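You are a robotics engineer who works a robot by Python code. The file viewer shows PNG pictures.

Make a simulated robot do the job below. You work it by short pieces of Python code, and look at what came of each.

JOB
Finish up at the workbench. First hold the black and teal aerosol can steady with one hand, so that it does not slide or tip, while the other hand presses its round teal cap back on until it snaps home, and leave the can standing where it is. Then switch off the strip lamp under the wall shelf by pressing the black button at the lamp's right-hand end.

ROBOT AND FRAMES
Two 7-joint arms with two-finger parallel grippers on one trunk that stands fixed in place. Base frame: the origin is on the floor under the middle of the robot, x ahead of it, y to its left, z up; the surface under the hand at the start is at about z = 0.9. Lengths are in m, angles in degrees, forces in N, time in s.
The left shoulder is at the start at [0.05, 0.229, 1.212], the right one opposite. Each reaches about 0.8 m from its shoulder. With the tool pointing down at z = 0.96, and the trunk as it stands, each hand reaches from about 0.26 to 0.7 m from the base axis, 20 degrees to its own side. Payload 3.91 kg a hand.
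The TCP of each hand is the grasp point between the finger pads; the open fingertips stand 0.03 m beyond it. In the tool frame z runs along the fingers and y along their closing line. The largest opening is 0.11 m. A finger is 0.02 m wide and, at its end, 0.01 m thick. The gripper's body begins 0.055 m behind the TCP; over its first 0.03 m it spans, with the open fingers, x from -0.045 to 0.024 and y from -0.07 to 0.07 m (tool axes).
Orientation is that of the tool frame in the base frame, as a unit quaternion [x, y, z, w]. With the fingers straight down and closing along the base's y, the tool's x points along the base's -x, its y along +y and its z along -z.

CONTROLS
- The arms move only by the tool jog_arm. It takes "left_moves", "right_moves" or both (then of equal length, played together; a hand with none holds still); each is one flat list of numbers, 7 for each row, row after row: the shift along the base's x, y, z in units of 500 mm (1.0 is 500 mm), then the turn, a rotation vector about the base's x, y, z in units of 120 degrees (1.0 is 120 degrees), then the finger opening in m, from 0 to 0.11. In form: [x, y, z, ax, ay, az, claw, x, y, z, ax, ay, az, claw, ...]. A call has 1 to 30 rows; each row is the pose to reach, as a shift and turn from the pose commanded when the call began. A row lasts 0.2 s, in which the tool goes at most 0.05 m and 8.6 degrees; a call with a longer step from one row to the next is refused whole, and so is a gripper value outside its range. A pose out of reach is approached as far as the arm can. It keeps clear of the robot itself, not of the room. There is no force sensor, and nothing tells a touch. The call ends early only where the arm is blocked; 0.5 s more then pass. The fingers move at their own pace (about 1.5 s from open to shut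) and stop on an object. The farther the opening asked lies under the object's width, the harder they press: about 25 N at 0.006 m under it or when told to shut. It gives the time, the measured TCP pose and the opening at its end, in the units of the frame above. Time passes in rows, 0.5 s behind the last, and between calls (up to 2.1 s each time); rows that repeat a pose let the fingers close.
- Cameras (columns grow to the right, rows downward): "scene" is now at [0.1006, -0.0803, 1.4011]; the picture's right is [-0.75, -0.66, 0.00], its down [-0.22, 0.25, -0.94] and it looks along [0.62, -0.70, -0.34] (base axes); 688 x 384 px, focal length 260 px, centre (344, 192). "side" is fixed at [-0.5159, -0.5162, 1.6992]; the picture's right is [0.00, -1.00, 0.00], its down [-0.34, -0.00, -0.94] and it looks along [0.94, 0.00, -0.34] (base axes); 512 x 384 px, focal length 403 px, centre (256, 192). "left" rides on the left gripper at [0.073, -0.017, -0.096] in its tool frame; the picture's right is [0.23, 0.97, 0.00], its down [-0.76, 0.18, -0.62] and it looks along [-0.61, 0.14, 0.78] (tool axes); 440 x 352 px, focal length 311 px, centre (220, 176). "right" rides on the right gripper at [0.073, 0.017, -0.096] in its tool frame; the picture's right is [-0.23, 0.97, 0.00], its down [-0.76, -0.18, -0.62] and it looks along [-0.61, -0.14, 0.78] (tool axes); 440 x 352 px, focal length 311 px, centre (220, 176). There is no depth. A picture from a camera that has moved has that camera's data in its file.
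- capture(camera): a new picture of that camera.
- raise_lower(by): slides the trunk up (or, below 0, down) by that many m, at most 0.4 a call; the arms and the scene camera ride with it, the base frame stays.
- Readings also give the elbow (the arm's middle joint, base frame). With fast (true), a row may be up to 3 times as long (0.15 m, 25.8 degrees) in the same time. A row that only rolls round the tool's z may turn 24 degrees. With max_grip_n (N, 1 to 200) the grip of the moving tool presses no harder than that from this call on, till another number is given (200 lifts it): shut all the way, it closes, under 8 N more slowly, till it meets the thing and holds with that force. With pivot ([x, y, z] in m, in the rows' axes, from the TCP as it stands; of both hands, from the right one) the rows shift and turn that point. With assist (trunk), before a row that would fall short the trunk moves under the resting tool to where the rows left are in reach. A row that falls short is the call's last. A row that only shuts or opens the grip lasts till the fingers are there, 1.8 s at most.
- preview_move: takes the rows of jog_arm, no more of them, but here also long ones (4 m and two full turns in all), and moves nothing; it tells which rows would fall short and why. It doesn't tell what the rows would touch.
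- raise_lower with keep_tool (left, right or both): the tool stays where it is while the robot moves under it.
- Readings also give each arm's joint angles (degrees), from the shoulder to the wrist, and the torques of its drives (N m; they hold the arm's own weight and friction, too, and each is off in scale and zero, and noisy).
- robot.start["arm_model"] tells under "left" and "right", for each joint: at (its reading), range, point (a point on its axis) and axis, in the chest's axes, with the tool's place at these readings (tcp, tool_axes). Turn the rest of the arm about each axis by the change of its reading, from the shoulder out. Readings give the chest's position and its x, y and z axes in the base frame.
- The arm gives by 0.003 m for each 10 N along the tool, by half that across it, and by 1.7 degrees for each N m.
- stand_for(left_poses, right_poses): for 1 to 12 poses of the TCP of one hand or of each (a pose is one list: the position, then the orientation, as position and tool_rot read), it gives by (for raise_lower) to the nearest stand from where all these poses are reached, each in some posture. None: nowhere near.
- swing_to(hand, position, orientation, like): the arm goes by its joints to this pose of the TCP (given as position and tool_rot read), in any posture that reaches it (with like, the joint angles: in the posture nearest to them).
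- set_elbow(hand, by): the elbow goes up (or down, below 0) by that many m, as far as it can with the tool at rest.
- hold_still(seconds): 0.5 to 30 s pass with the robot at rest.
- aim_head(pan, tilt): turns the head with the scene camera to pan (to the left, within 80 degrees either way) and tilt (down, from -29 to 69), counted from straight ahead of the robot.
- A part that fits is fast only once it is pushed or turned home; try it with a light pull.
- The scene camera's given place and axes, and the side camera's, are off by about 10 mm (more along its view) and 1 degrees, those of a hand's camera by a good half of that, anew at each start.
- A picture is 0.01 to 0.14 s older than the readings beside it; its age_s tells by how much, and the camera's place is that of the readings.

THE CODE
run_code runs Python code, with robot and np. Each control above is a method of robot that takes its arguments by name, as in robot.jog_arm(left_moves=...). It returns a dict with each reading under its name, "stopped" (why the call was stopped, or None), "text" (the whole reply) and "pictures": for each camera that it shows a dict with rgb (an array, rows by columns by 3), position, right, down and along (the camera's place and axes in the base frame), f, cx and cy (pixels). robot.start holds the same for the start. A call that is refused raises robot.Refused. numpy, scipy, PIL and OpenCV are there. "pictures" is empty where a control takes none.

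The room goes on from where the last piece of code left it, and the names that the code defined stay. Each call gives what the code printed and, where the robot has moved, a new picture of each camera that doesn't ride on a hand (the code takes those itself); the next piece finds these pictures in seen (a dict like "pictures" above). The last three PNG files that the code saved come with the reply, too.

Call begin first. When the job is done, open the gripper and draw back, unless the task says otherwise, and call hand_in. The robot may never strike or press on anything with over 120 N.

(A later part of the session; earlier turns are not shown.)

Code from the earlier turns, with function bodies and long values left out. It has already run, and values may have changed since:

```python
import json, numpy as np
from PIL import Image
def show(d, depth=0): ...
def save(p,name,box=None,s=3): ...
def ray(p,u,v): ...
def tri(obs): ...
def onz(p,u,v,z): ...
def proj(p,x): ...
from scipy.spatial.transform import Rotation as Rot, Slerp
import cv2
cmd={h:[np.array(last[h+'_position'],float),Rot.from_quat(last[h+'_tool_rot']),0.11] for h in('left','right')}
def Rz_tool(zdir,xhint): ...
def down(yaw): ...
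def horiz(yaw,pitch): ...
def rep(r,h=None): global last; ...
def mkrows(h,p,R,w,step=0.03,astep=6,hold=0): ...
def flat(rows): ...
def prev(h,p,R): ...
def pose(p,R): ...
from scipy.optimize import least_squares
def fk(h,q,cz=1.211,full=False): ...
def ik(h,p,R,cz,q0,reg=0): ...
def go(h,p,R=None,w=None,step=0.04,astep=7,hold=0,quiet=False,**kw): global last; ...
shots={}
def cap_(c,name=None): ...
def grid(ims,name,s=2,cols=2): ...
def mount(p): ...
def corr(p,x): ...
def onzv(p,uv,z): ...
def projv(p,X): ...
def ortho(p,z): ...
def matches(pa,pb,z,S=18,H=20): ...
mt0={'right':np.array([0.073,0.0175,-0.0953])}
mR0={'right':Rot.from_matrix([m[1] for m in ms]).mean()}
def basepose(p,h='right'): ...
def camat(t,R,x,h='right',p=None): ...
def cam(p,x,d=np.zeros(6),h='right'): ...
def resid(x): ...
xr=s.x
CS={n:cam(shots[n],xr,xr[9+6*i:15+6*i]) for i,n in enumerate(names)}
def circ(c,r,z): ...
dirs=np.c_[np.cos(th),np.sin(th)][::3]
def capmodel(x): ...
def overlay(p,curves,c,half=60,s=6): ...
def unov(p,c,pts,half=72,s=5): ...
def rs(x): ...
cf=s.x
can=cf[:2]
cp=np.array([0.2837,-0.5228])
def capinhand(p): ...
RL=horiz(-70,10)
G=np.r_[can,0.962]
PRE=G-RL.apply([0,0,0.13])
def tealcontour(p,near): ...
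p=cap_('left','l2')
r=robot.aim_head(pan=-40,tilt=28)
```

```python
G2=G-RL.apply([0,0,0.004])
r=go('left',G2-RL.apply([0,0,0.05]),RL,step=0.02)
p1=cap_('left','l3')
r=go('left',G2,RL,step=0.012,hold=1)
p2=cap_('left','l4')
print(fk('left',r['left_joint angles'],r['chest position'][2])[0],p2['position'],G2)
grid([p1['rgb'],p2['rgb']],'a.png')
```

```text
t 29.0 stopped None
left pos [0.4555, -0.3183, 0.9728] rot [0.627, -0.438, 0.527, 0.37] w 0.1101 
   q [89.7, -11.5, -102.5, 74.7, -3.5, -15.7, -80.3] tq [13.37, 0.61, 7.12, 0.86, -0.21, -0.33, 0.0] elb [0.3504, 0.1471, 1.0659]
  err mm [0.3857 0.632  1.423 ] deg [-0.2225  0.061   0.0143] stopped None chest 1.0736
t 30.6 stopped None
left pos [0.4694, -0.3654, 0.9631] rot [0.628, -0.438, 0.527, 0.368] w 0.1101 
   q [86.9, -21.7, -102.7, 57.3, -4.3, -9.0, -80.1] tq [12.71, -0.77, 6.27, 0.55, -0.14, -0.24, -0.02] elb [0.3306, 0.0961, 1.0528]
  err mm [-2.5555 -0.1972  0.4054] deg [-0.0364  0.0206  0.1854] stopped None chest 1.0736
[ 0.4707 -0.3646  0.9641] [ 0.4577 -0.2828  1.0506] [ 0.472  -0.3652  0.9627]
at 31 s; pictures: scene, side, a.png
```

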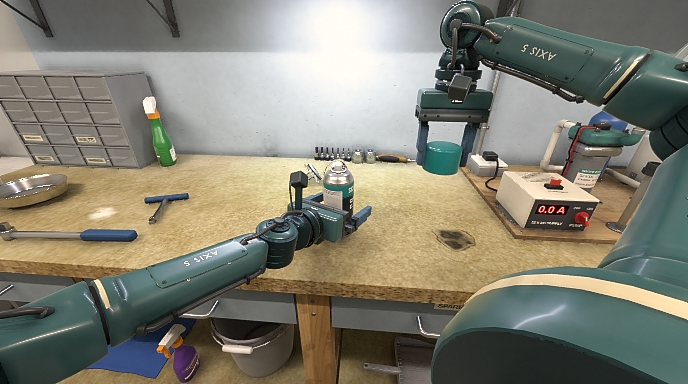

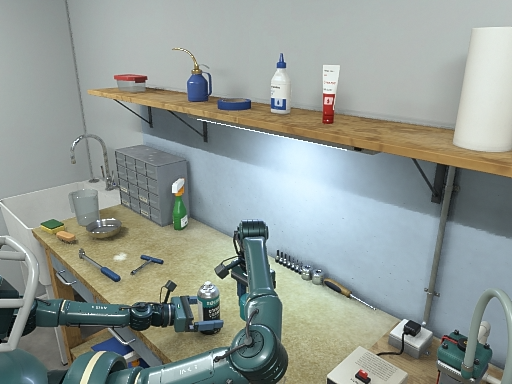

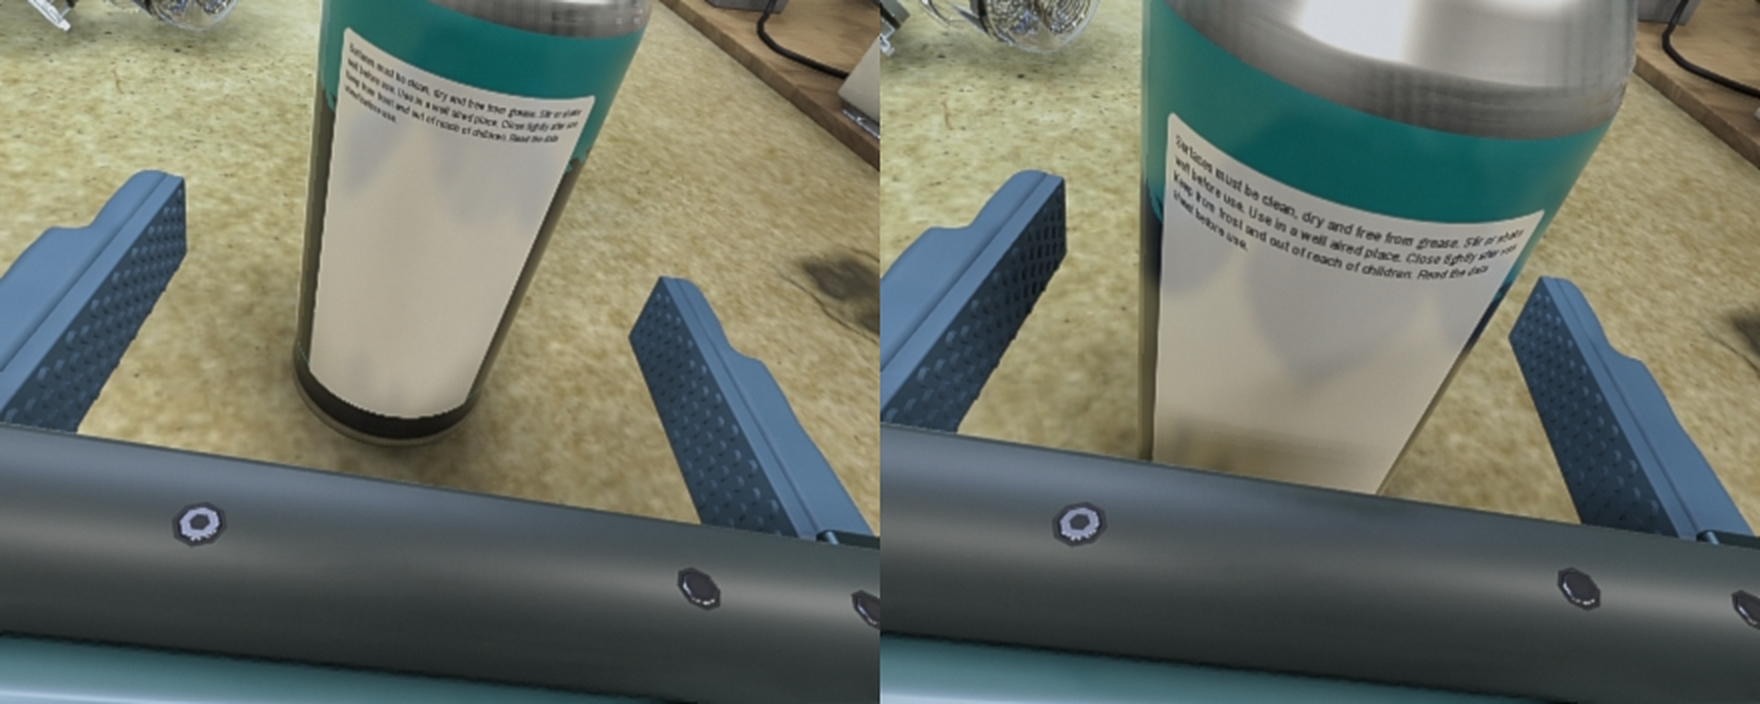

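```python
ms=[mount(shots[n]) for n in('l1','l2','l3','l4')]
mt0['left']=np.array([0.073,-0.0175,-0.0953]);mR0['left']=Rot.from_matrix([m[1] for m in ms]).mean();print(np.mean([m[0] for m in ms],0))
tipsL=np.array([[184,177],[186,250],[664,278],[630,339]])/2
def f(x):
    q=camat(np.zeros(3),Rot.identity(),x,'left')
    T=np.array([[a,b,0.0298] for b in(-.055,.055) for a in(.0094,-.0094)])
    return np.r_[((projv(q,T)-tipsL)/0.7).ravel(),x[:3]/4,x[3:]/0.5]
s=least_squares(f,np.zeros(6));xl=s.x;print(xl,s.fun[:8].round(1))
def canfromleft(edges,t,R):
    q=camat(t,R,xl,'left');A=[];b=[]
    for (u,v),sg in edges:
        o,d=ray(q,u/2,v/2);n=np.array([-d[1],d[0]]);n/=np.linalg.norm(n)
        A.append(n);b.append(n@o[:2]+sg*0.0325)
    return np.linalg.lstsq(np.array(A),np.array(b),rcond=None)[0],np.array(A),np.array(b)
c,A,b=canfromleft([((263,100),-1),((259,400),-1),((722,150),1),((500,492),1)],G2,RL)
print(c,can,(A@c-b)*1000,'tool offset',RL.inv().apply(np.r_[c,G2[2]]-G2)*1000)
q=camat(G2,RL,xl,'left',shots['l4'])
im=overlay(q,[circ(can,.0325,z) for z in(.9,.93,.96,.99,1.025)],G2,170,3);Image.fromarray(im).save('a.png')
```

```text
[ 0.0722 -0.0171 -0.0959]
[ 0.4661  3.0736 -0.8037 -0.173   0.0596 -0.1672] [ 0.2 -1.1 -0.   1.2 -0.4 -0.1  0.3  0.1]
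[ 0.4756 -0.3732] [ 0.4733 -0.3689] [-0.1437  0.1501  0.4047 -0.4098] tool offset [ 1.5167 -0.687   8.6017]
at 31 s; pictures: a.png
```

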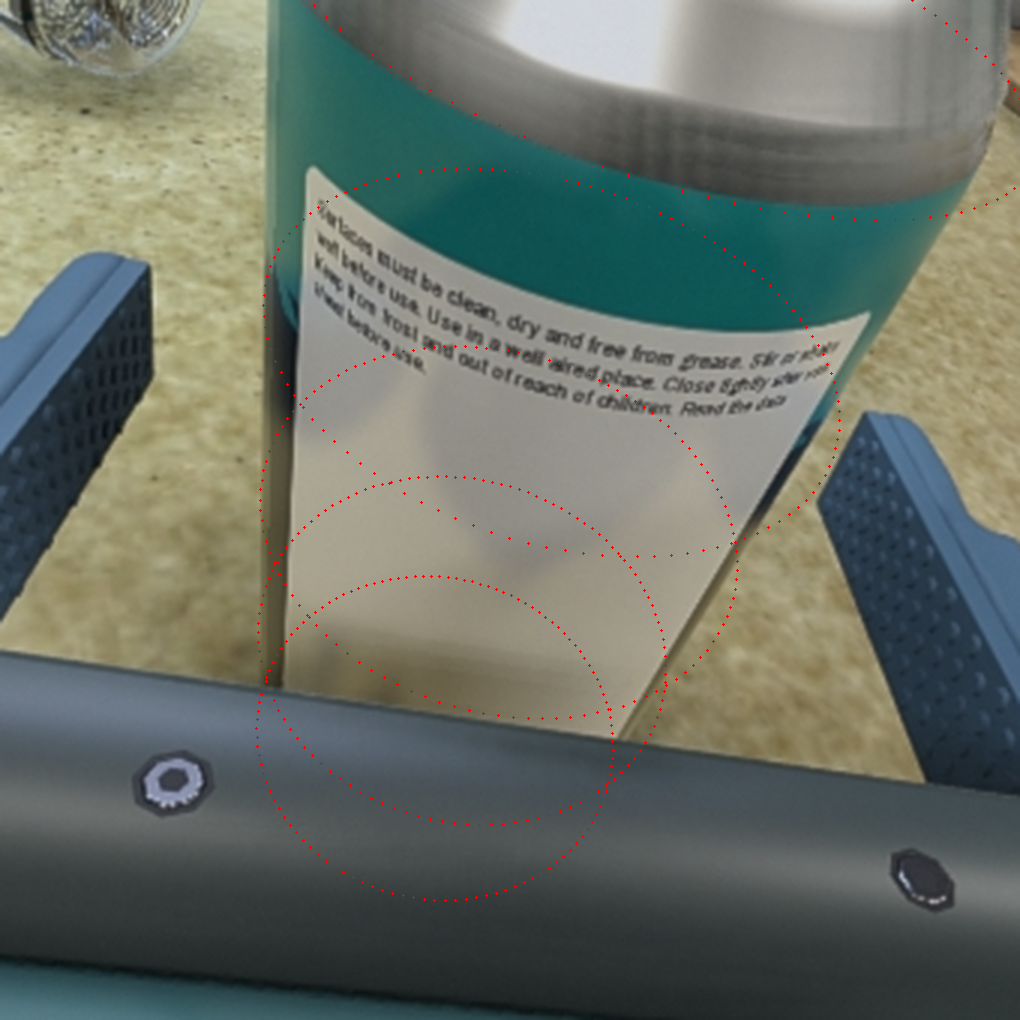

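```python
G3=G2+RL.apply([0,-0.0007,0])
r=go('left',G3,RL,w=0.078,hold=2)
r=go('left',G3,RL,w=0.0,hold=3,max_grip_n=25)
p2=cap_('left','l5')
grid([shots['l4']['rgb'],p2['rgb']],'a.png')
```

```text
t 31.7 stopped None
left pos [0.4724, -0.3649, 0.9627] rot [0.627, -0.439, 0.527, 0.37] w 0.0782 
   q [86.9, -21.8, -102.7, 57.0, -4.3, -8.7, -80.1] tq [13.14, -0.3, 6.26, 0.65, -0.13, -0.23, -0.03] elb [0.3306, 0.0961, 1.0528]
  err mm [-0.2133  0.0634  0.0054] deg [-0.1621  0.0187 -0.0576] stopped None chest 1.0736
t 33.1 stopped None
left pos [0.4724, -0.3648, 0.9627] rot [0.627, -0.439, 0.527, 0.37] w 0.065 
   q [86.9, -21.8, -102.7, 57.0, -4.3, -8.7, -80.1] tq [13.04, -0.23, 6.23, 0.69, -0.16, -0.23, -0.01] elb [0.3306, 0.0961, 1.0528]
  err mm [-0.2133  0.1634  0.0054] deg [-0.1621  0.0187 -0.0576] stopped None chest 1.0736
at 33 s; pictures: scene, side, a.png
```

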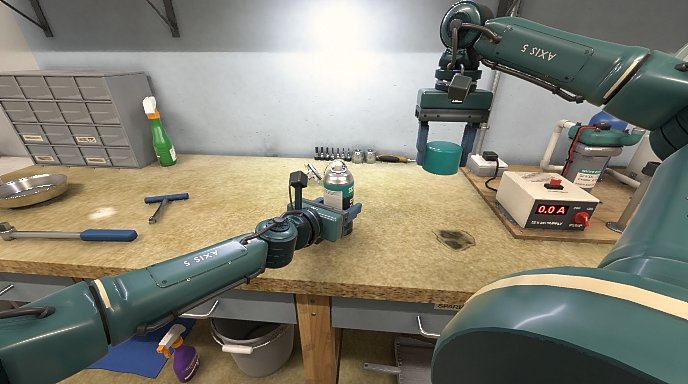

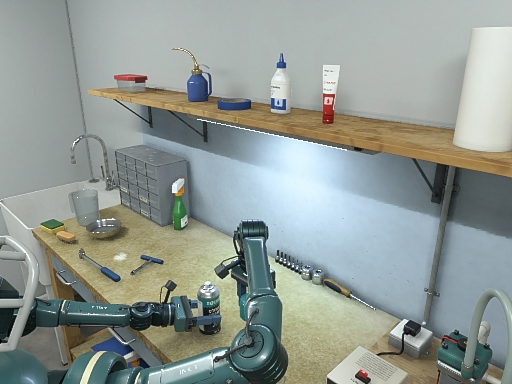

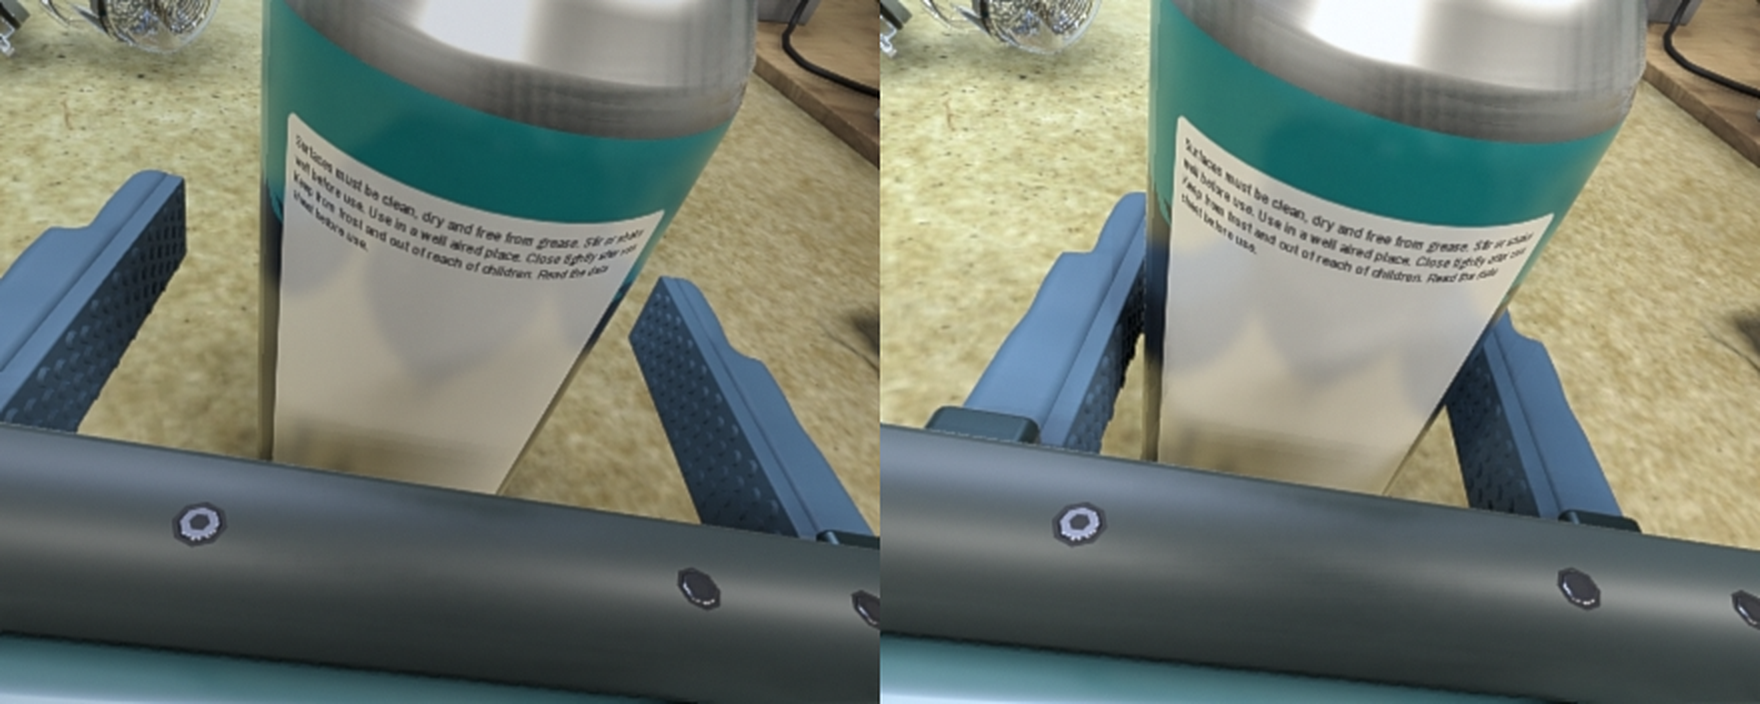

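```python
RR=down(-45)
r=go('right',[0.36,-0.48,1.15],RR)
r=go('right',[0.438,-0.425,1.15],RR,hold=1)
p=cap_('right','r10');p['cp']=cmd['right'][0].copy();CS['r10']=cam(p,xr)
r=go('right',[*can,1.15],RR,step=0.02,hold=1)
p=cap_('right','r11');p['cp']=cmd['right'][0].copy();CS['r11']=cam(p,xr)
cv=[circ(can,cf[2],cf[3]),circ(can,.016,1.046),circ(can,.0065,cf[4])]
grid([overlay(CS[n],cv,[*can,1.03],70,6) for n in('r10','r11')],'a.png',1)
grid([shots[n]['rgb'] for n in('r10','r11')],'b.png')
```

```text
t 34.0 stopped None
right pos [0.3597, -0.4806, 1.1492] rot [0.383, 0.924, 0.002, 0.001] w 0.0654 
   q [0.0, 126.4, 11.9, 84.0, -53.8, 103.0, -132.7] tq [8.21, 6.71, 3.28, -3.37, -0.08, 0.12, -0.13] elb [0.0708, -0.4755, 1.2585]
  err mm [-0.3 -0.6 -0.8] deg [ 0.1678 -0.1935 -0.0282] stopped None chest 1.0711
t 35.0 stopped None
right pos [0.4374, -0.426, 1.1493] rot [0.383, 0.924, 0.002, 0.001] w 0.0654 
   q [-18.6, 137.2, 21.6, 74.3, -46.1, 97.4, -130.5] tq [12.47, 5.2, 2.93, -3.71, -0.1, -0.16, -0.02] elb [0.1448, -0.4323, 1.2869]
  err mm [-0.6 -1.  -0.7] deg [ 0.1678 -0.1935 -0.0282] stopped None chest 1.0712
t 36.3 stopped None
right pos [0.4741, -0.3666, 1.1483] rot [0.383, 0.924, 0.002, 0.001] w 0.0654 
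   q [-27.9, 141.4, 32.9, 71.3, -46.3, 97.5, -123.2] tq [14.68, 3.82, 2.76, -3.81, 0.08, -0.12, -0.02] elb [0.1809, -0.4149, 1.2817]
  err mm [ 0.7972  2.3045 -1.7   ] deg [ 0.1678 -0.1935 -0.0282] stopped None chest 1.0712
at 36 s; pictures: scene, side, a.png, b.png
```

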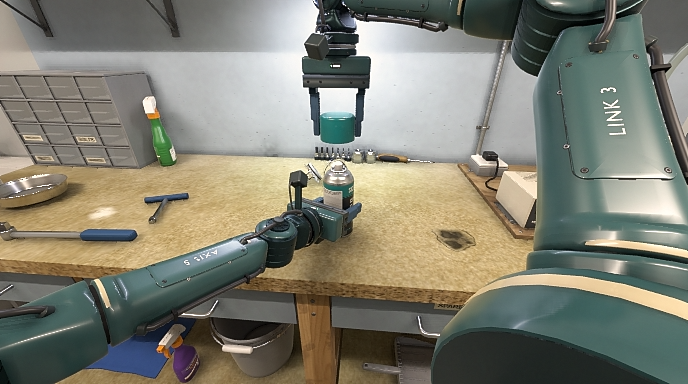

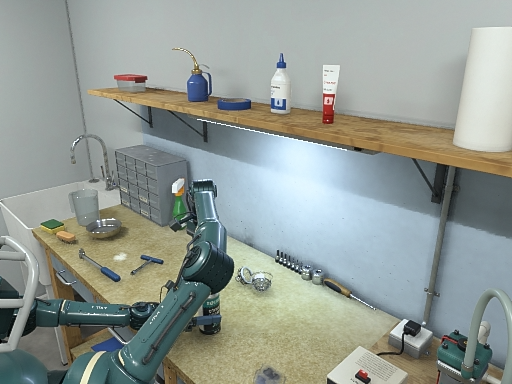

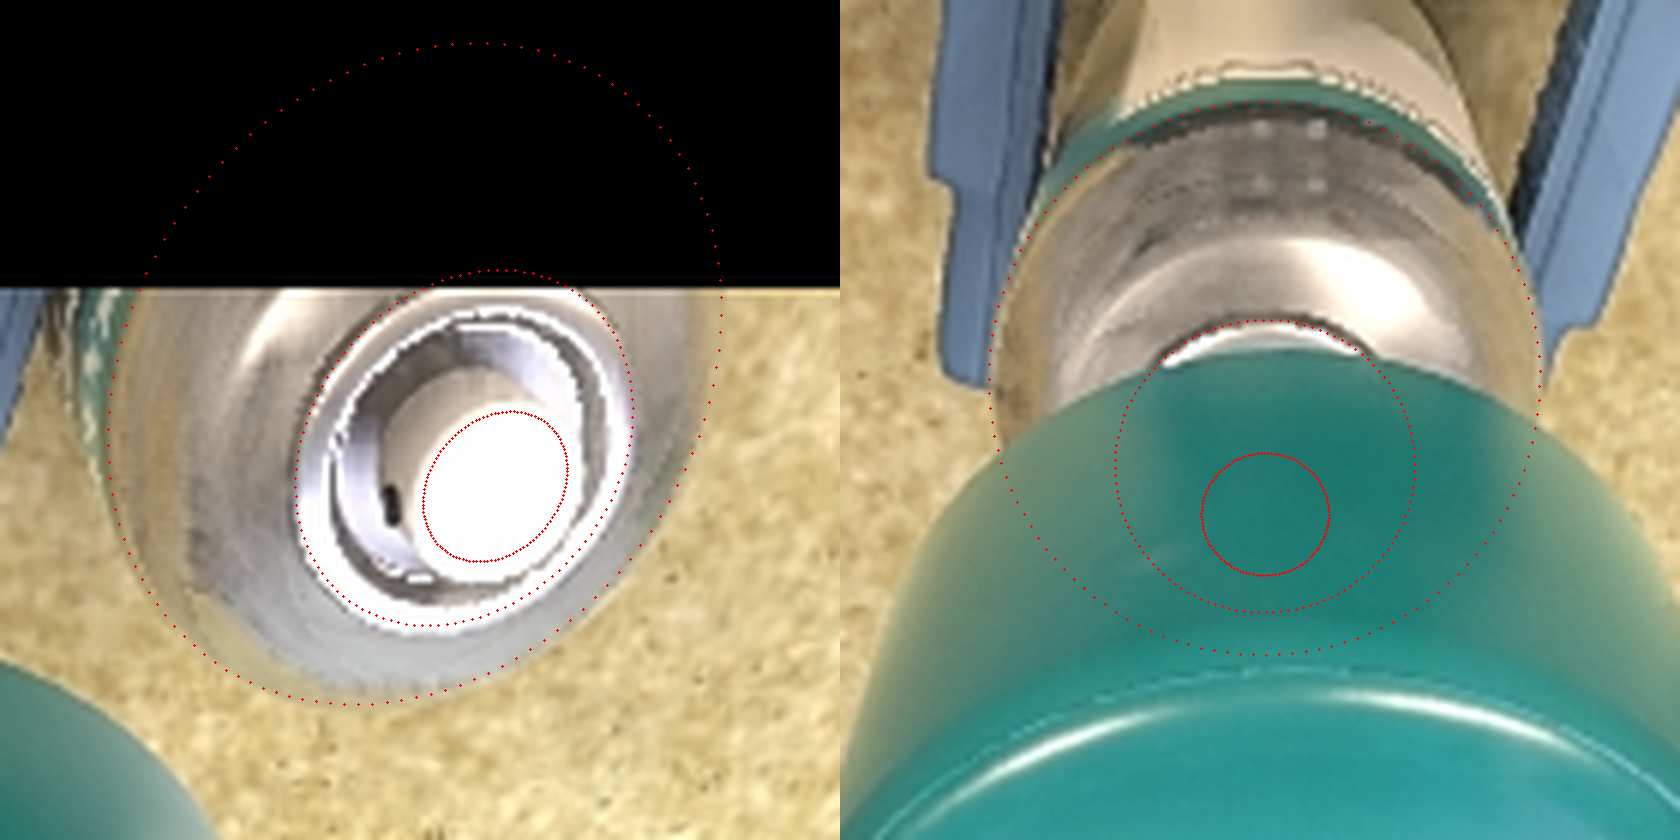

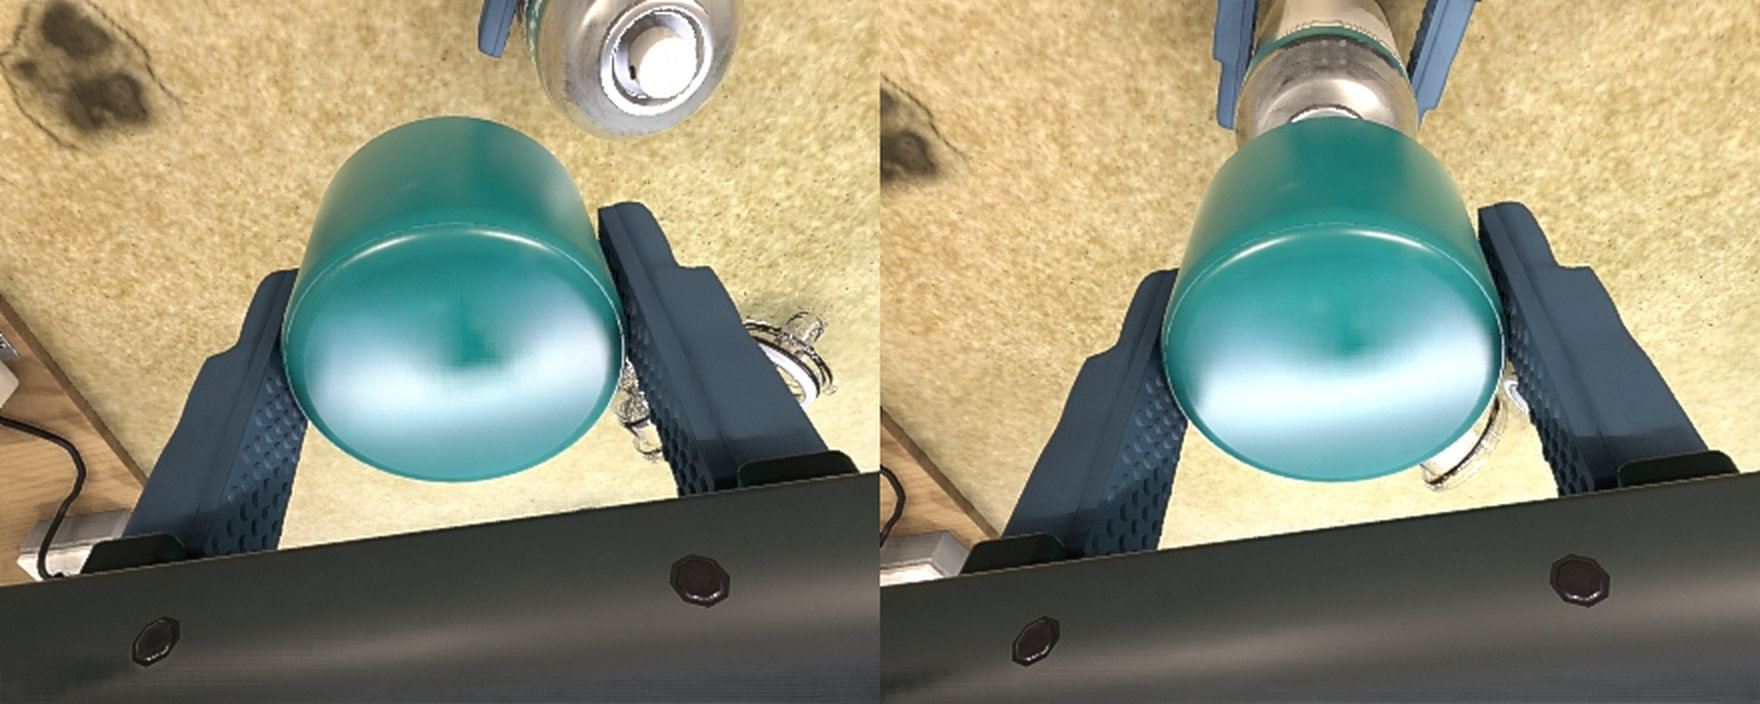

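```python
def look(tag):
    pr=cap_('right','r'+tag);pl=cap_('left','l'+tag);ps=cap_('scene','s'+tag)
    a=cv2.resize(ps['rgb'][110:238,259:419],(440,352),interpolation=cv2.INTER_LANCZOS4)
    pd=cap_('side','d'+tag)
    b=cv2.resize(pd['rgb'][255:343,154:264],(440,352),interpolation=cv2.INTER_LANCZOS4)
    grid([pr['rgb'],pl['rgb'],a,b],'a.png')
r=go('right',[*can,1.10],RR,step=0.015)
r=go('right',[*can,1.078],RR,step=0.008,hold=1)
look('12')
print(fk('right',r['right_joint angles'],1.071)[0])
p=shots['r12'];p['cp']=cmd['right'][0].copy();CS['r12']=cam(p,xr)
Image.fromarray(overlay(CS['r12'],[circ(can,.0325,1.025),circ(can,.0325,1.0),circ(can,.0327,1.078-.039)],[*can,1.03],110,5)).save('b.png')
```

```text
t 37.5 stopped None
right pos [0.4719, -0.37, 1.0991] rot [0.383, 0.924, 0.001, 0.0] w 0.0654 
   q [-28.5, 137.7, 30.8, 79.4, -48.7, 90.6, -120.5] tq [13.66, 3.89, 3.01, -4.06, 0.08, -0.01, -0.11] elb [0.1801, -0.4301, 1.2691]
  err mm [-1.4028 -1.0955 -0.9   ] deg [ 0.1058 -0.0438 -0.0282] stopped None chest 1.0712
t 38.6 stopped None
right pos [0.4713, -0.3692, 1.0787] rot [0.383, 0.924, 0.001, 0.001] w 0.0654 
   q [-29.3, 136.6, 30.0, 82.2, -49.7, 87.8, -119.5] tq [13.71, 3.72, 3.14, -3.66, -0.04, -0.11, -0.01] elb [0.1763, -0.4316, 1.2664]
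  err mm [-2.0028 -0.2955  0.7   ] deg [ 0.062  -0.1497 -0.0282] stopped None chest 1.0712
[ 0.4723 -0.3689  1.0768]
at 39 s; pictures: scene, side, a.png, b.png
```

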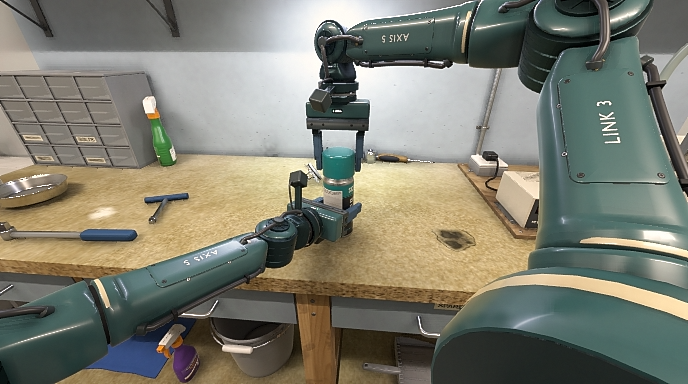

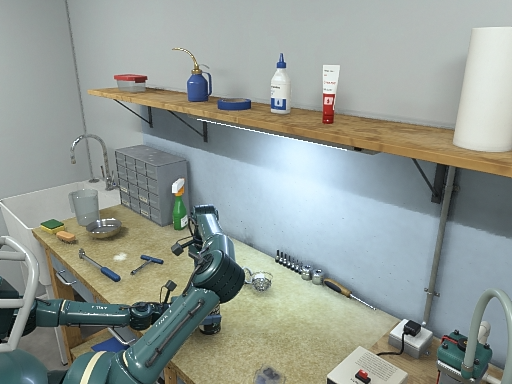

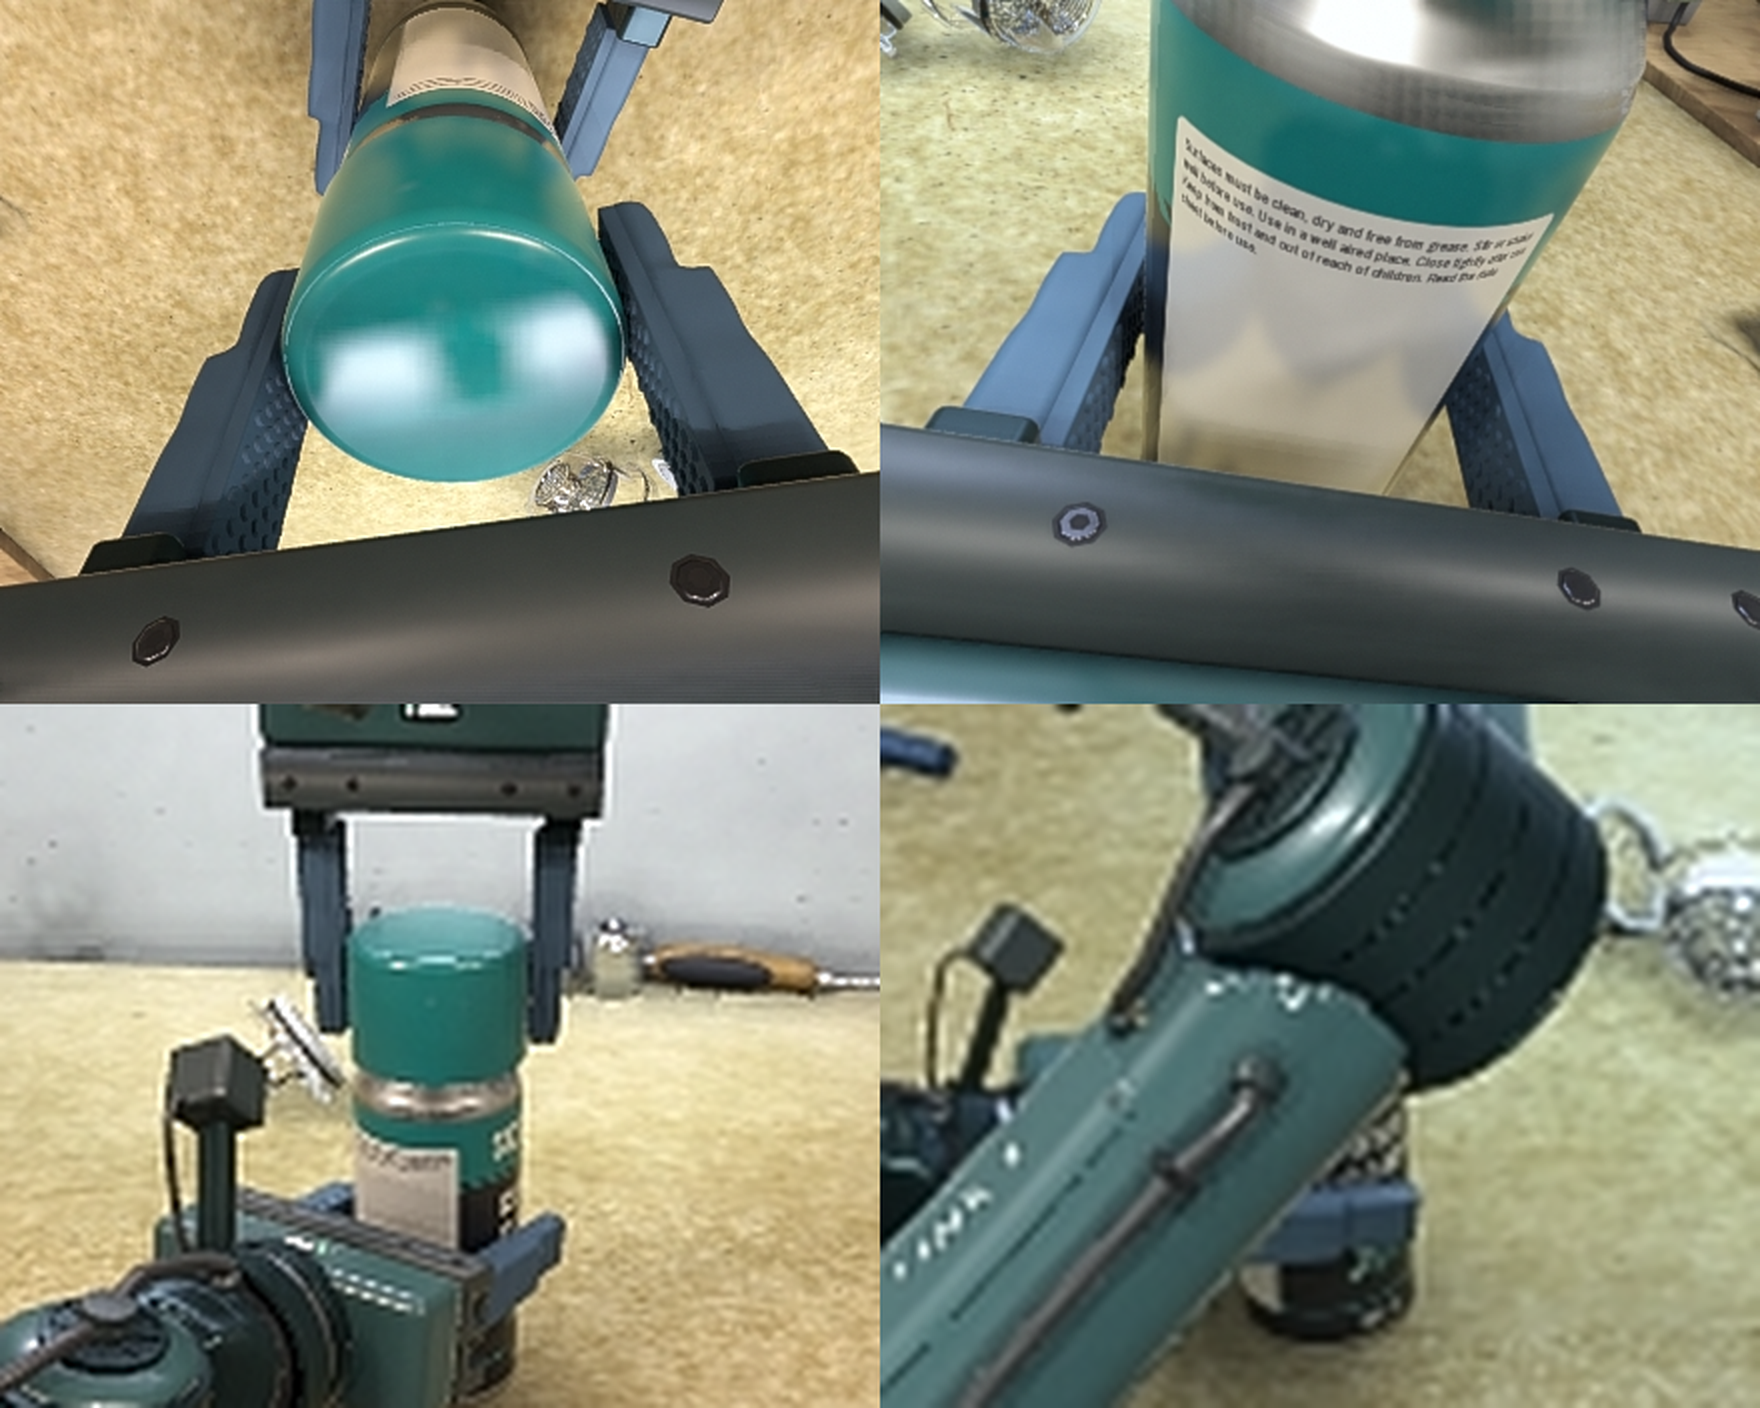

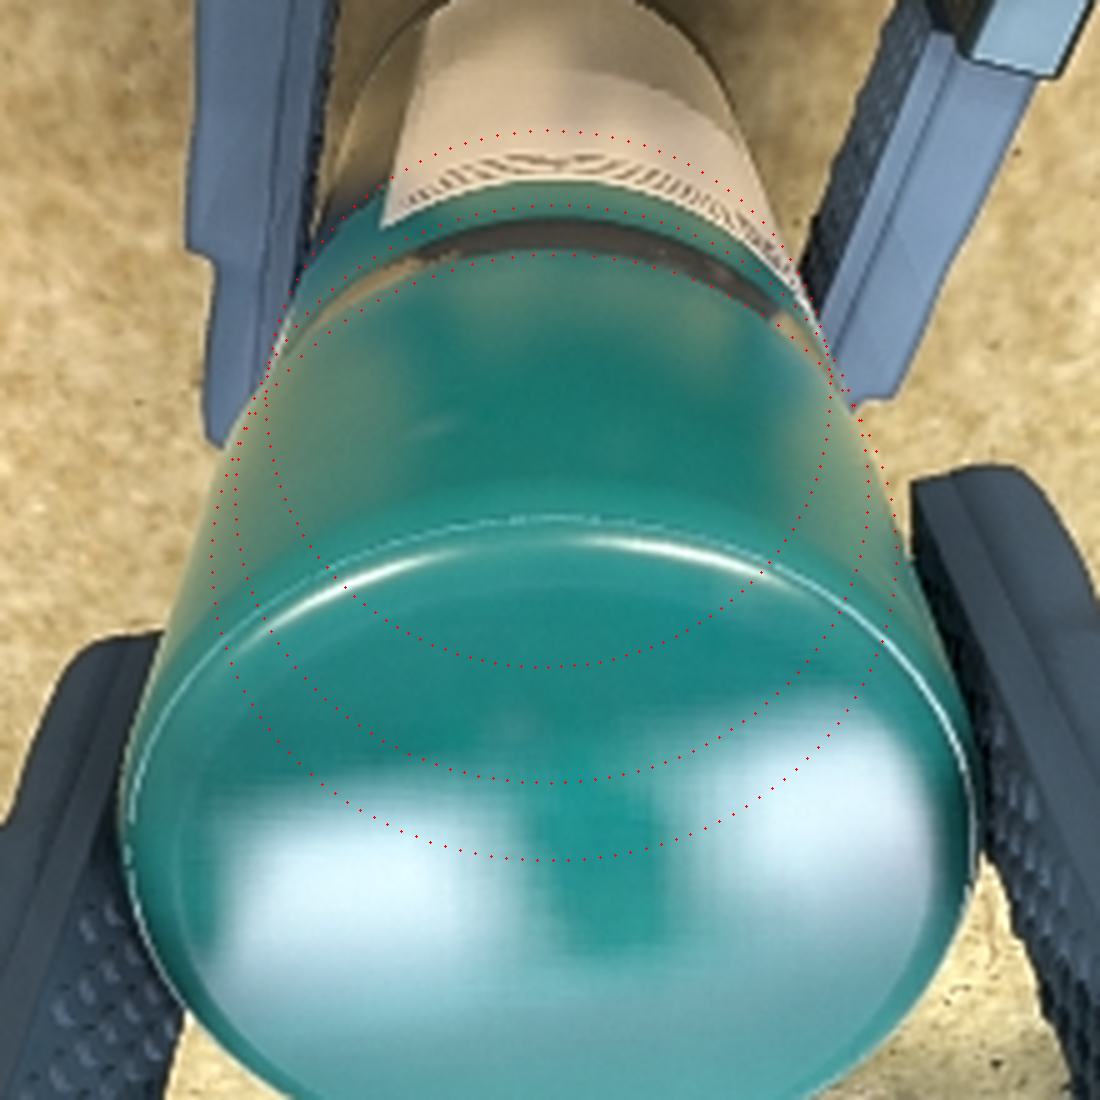

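```python
cc=can+[0.0011,-0.0004]
ims=[]
for z in(1.073,1.069,1.065):
    r=go('right',[*cc,z],RR,step=0.003,hold=1,max_grip_n=25)
    print('   fk',fk('right',r['right_joint angles'],1.071)[0],'left',r['left_position'],r['left_joint torques'])
    ims.append(cap_('right')['rgb']);ims.append(cap_('left')['rgb'])
look('13');grid(ims,'b.png',1.5)
```

```text
t 39.3 stopped None
right pos [0.4725, -0.3687, 1.0735] rot [0.383, 0.924, 0.001, 0.0] w 0.0652 
   q [-29.6, 136.4, 29.9, 82.5, -50.0, 87.1, -119.4] tq [13.29, 3.8, 3.01, -3.62, -0.11, -0.12, -0.09] elb [0.1758, -0.437, 1.2599]
  err mm [-1.9028  0.6045  0.5   ] deg [ 0.1058 -0.0438 -0.0282] stopped None chest 1.0712
   fk [ 0.4736 -0.3694  1.0727] left [0.4724, -0.3648, 0.9627] [13.0, -0.05, 6.32, 0.56, -0.2, -0.21, -0.03]
t 40.0 stopped None
right pos [0.4752, -0.3682, 1.0681] rot [0.383, 0.924, 0.001, 0.001] w 0.0652 
   q [-30.0, 136.3, 29.7, 83.0, -50.2, 86.4, -119.2] tq [13.94, 4.31, 3.52, -3.69, 0.04, -0.04, -0.02] elb [0.1779, -0.4355, 1.2618]
  err mm [ 0.7972  1.1045 -0.9   ] deg [ 0.062  -0.1497 -0.0282] stopped None chest 1.0712
   fk [ 0.474 -0.369  1.067] left [0.4724, -0.3648, 0.9627] [13.31, -0.58, 5.98, 0.31, -0.18, -0.35, 0.0]
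t 40.7 stopped None
right pos [0.4736, -0.3681, 1.0662] rot [0.383, 0.924, 0.001, 0.002] w 0.0652 
   q [-30.1, 136.2, 29.7, 83.1, -50.3, 86.2, -119.2] tq [11.02, 4.34, 2.61, -3.25, 0.18, -0.12, -0.06] elb [0.1809, -0.4365, 1.2616]
  err mm [-0.8028  1.2045  1.2   ] deg [ 0.0182 -0.2555 -0.0282] stopped None chest 1.0713
   fk [ 0.4743 -0.3691  1.0658] left [0.4724, -0.3648, 0.9627] [13.15, -0.64, 6.69, 0.2, -0.14, -0.15, -0.01]
at 41 s; pictures: scene, side, a.png, b.png
```

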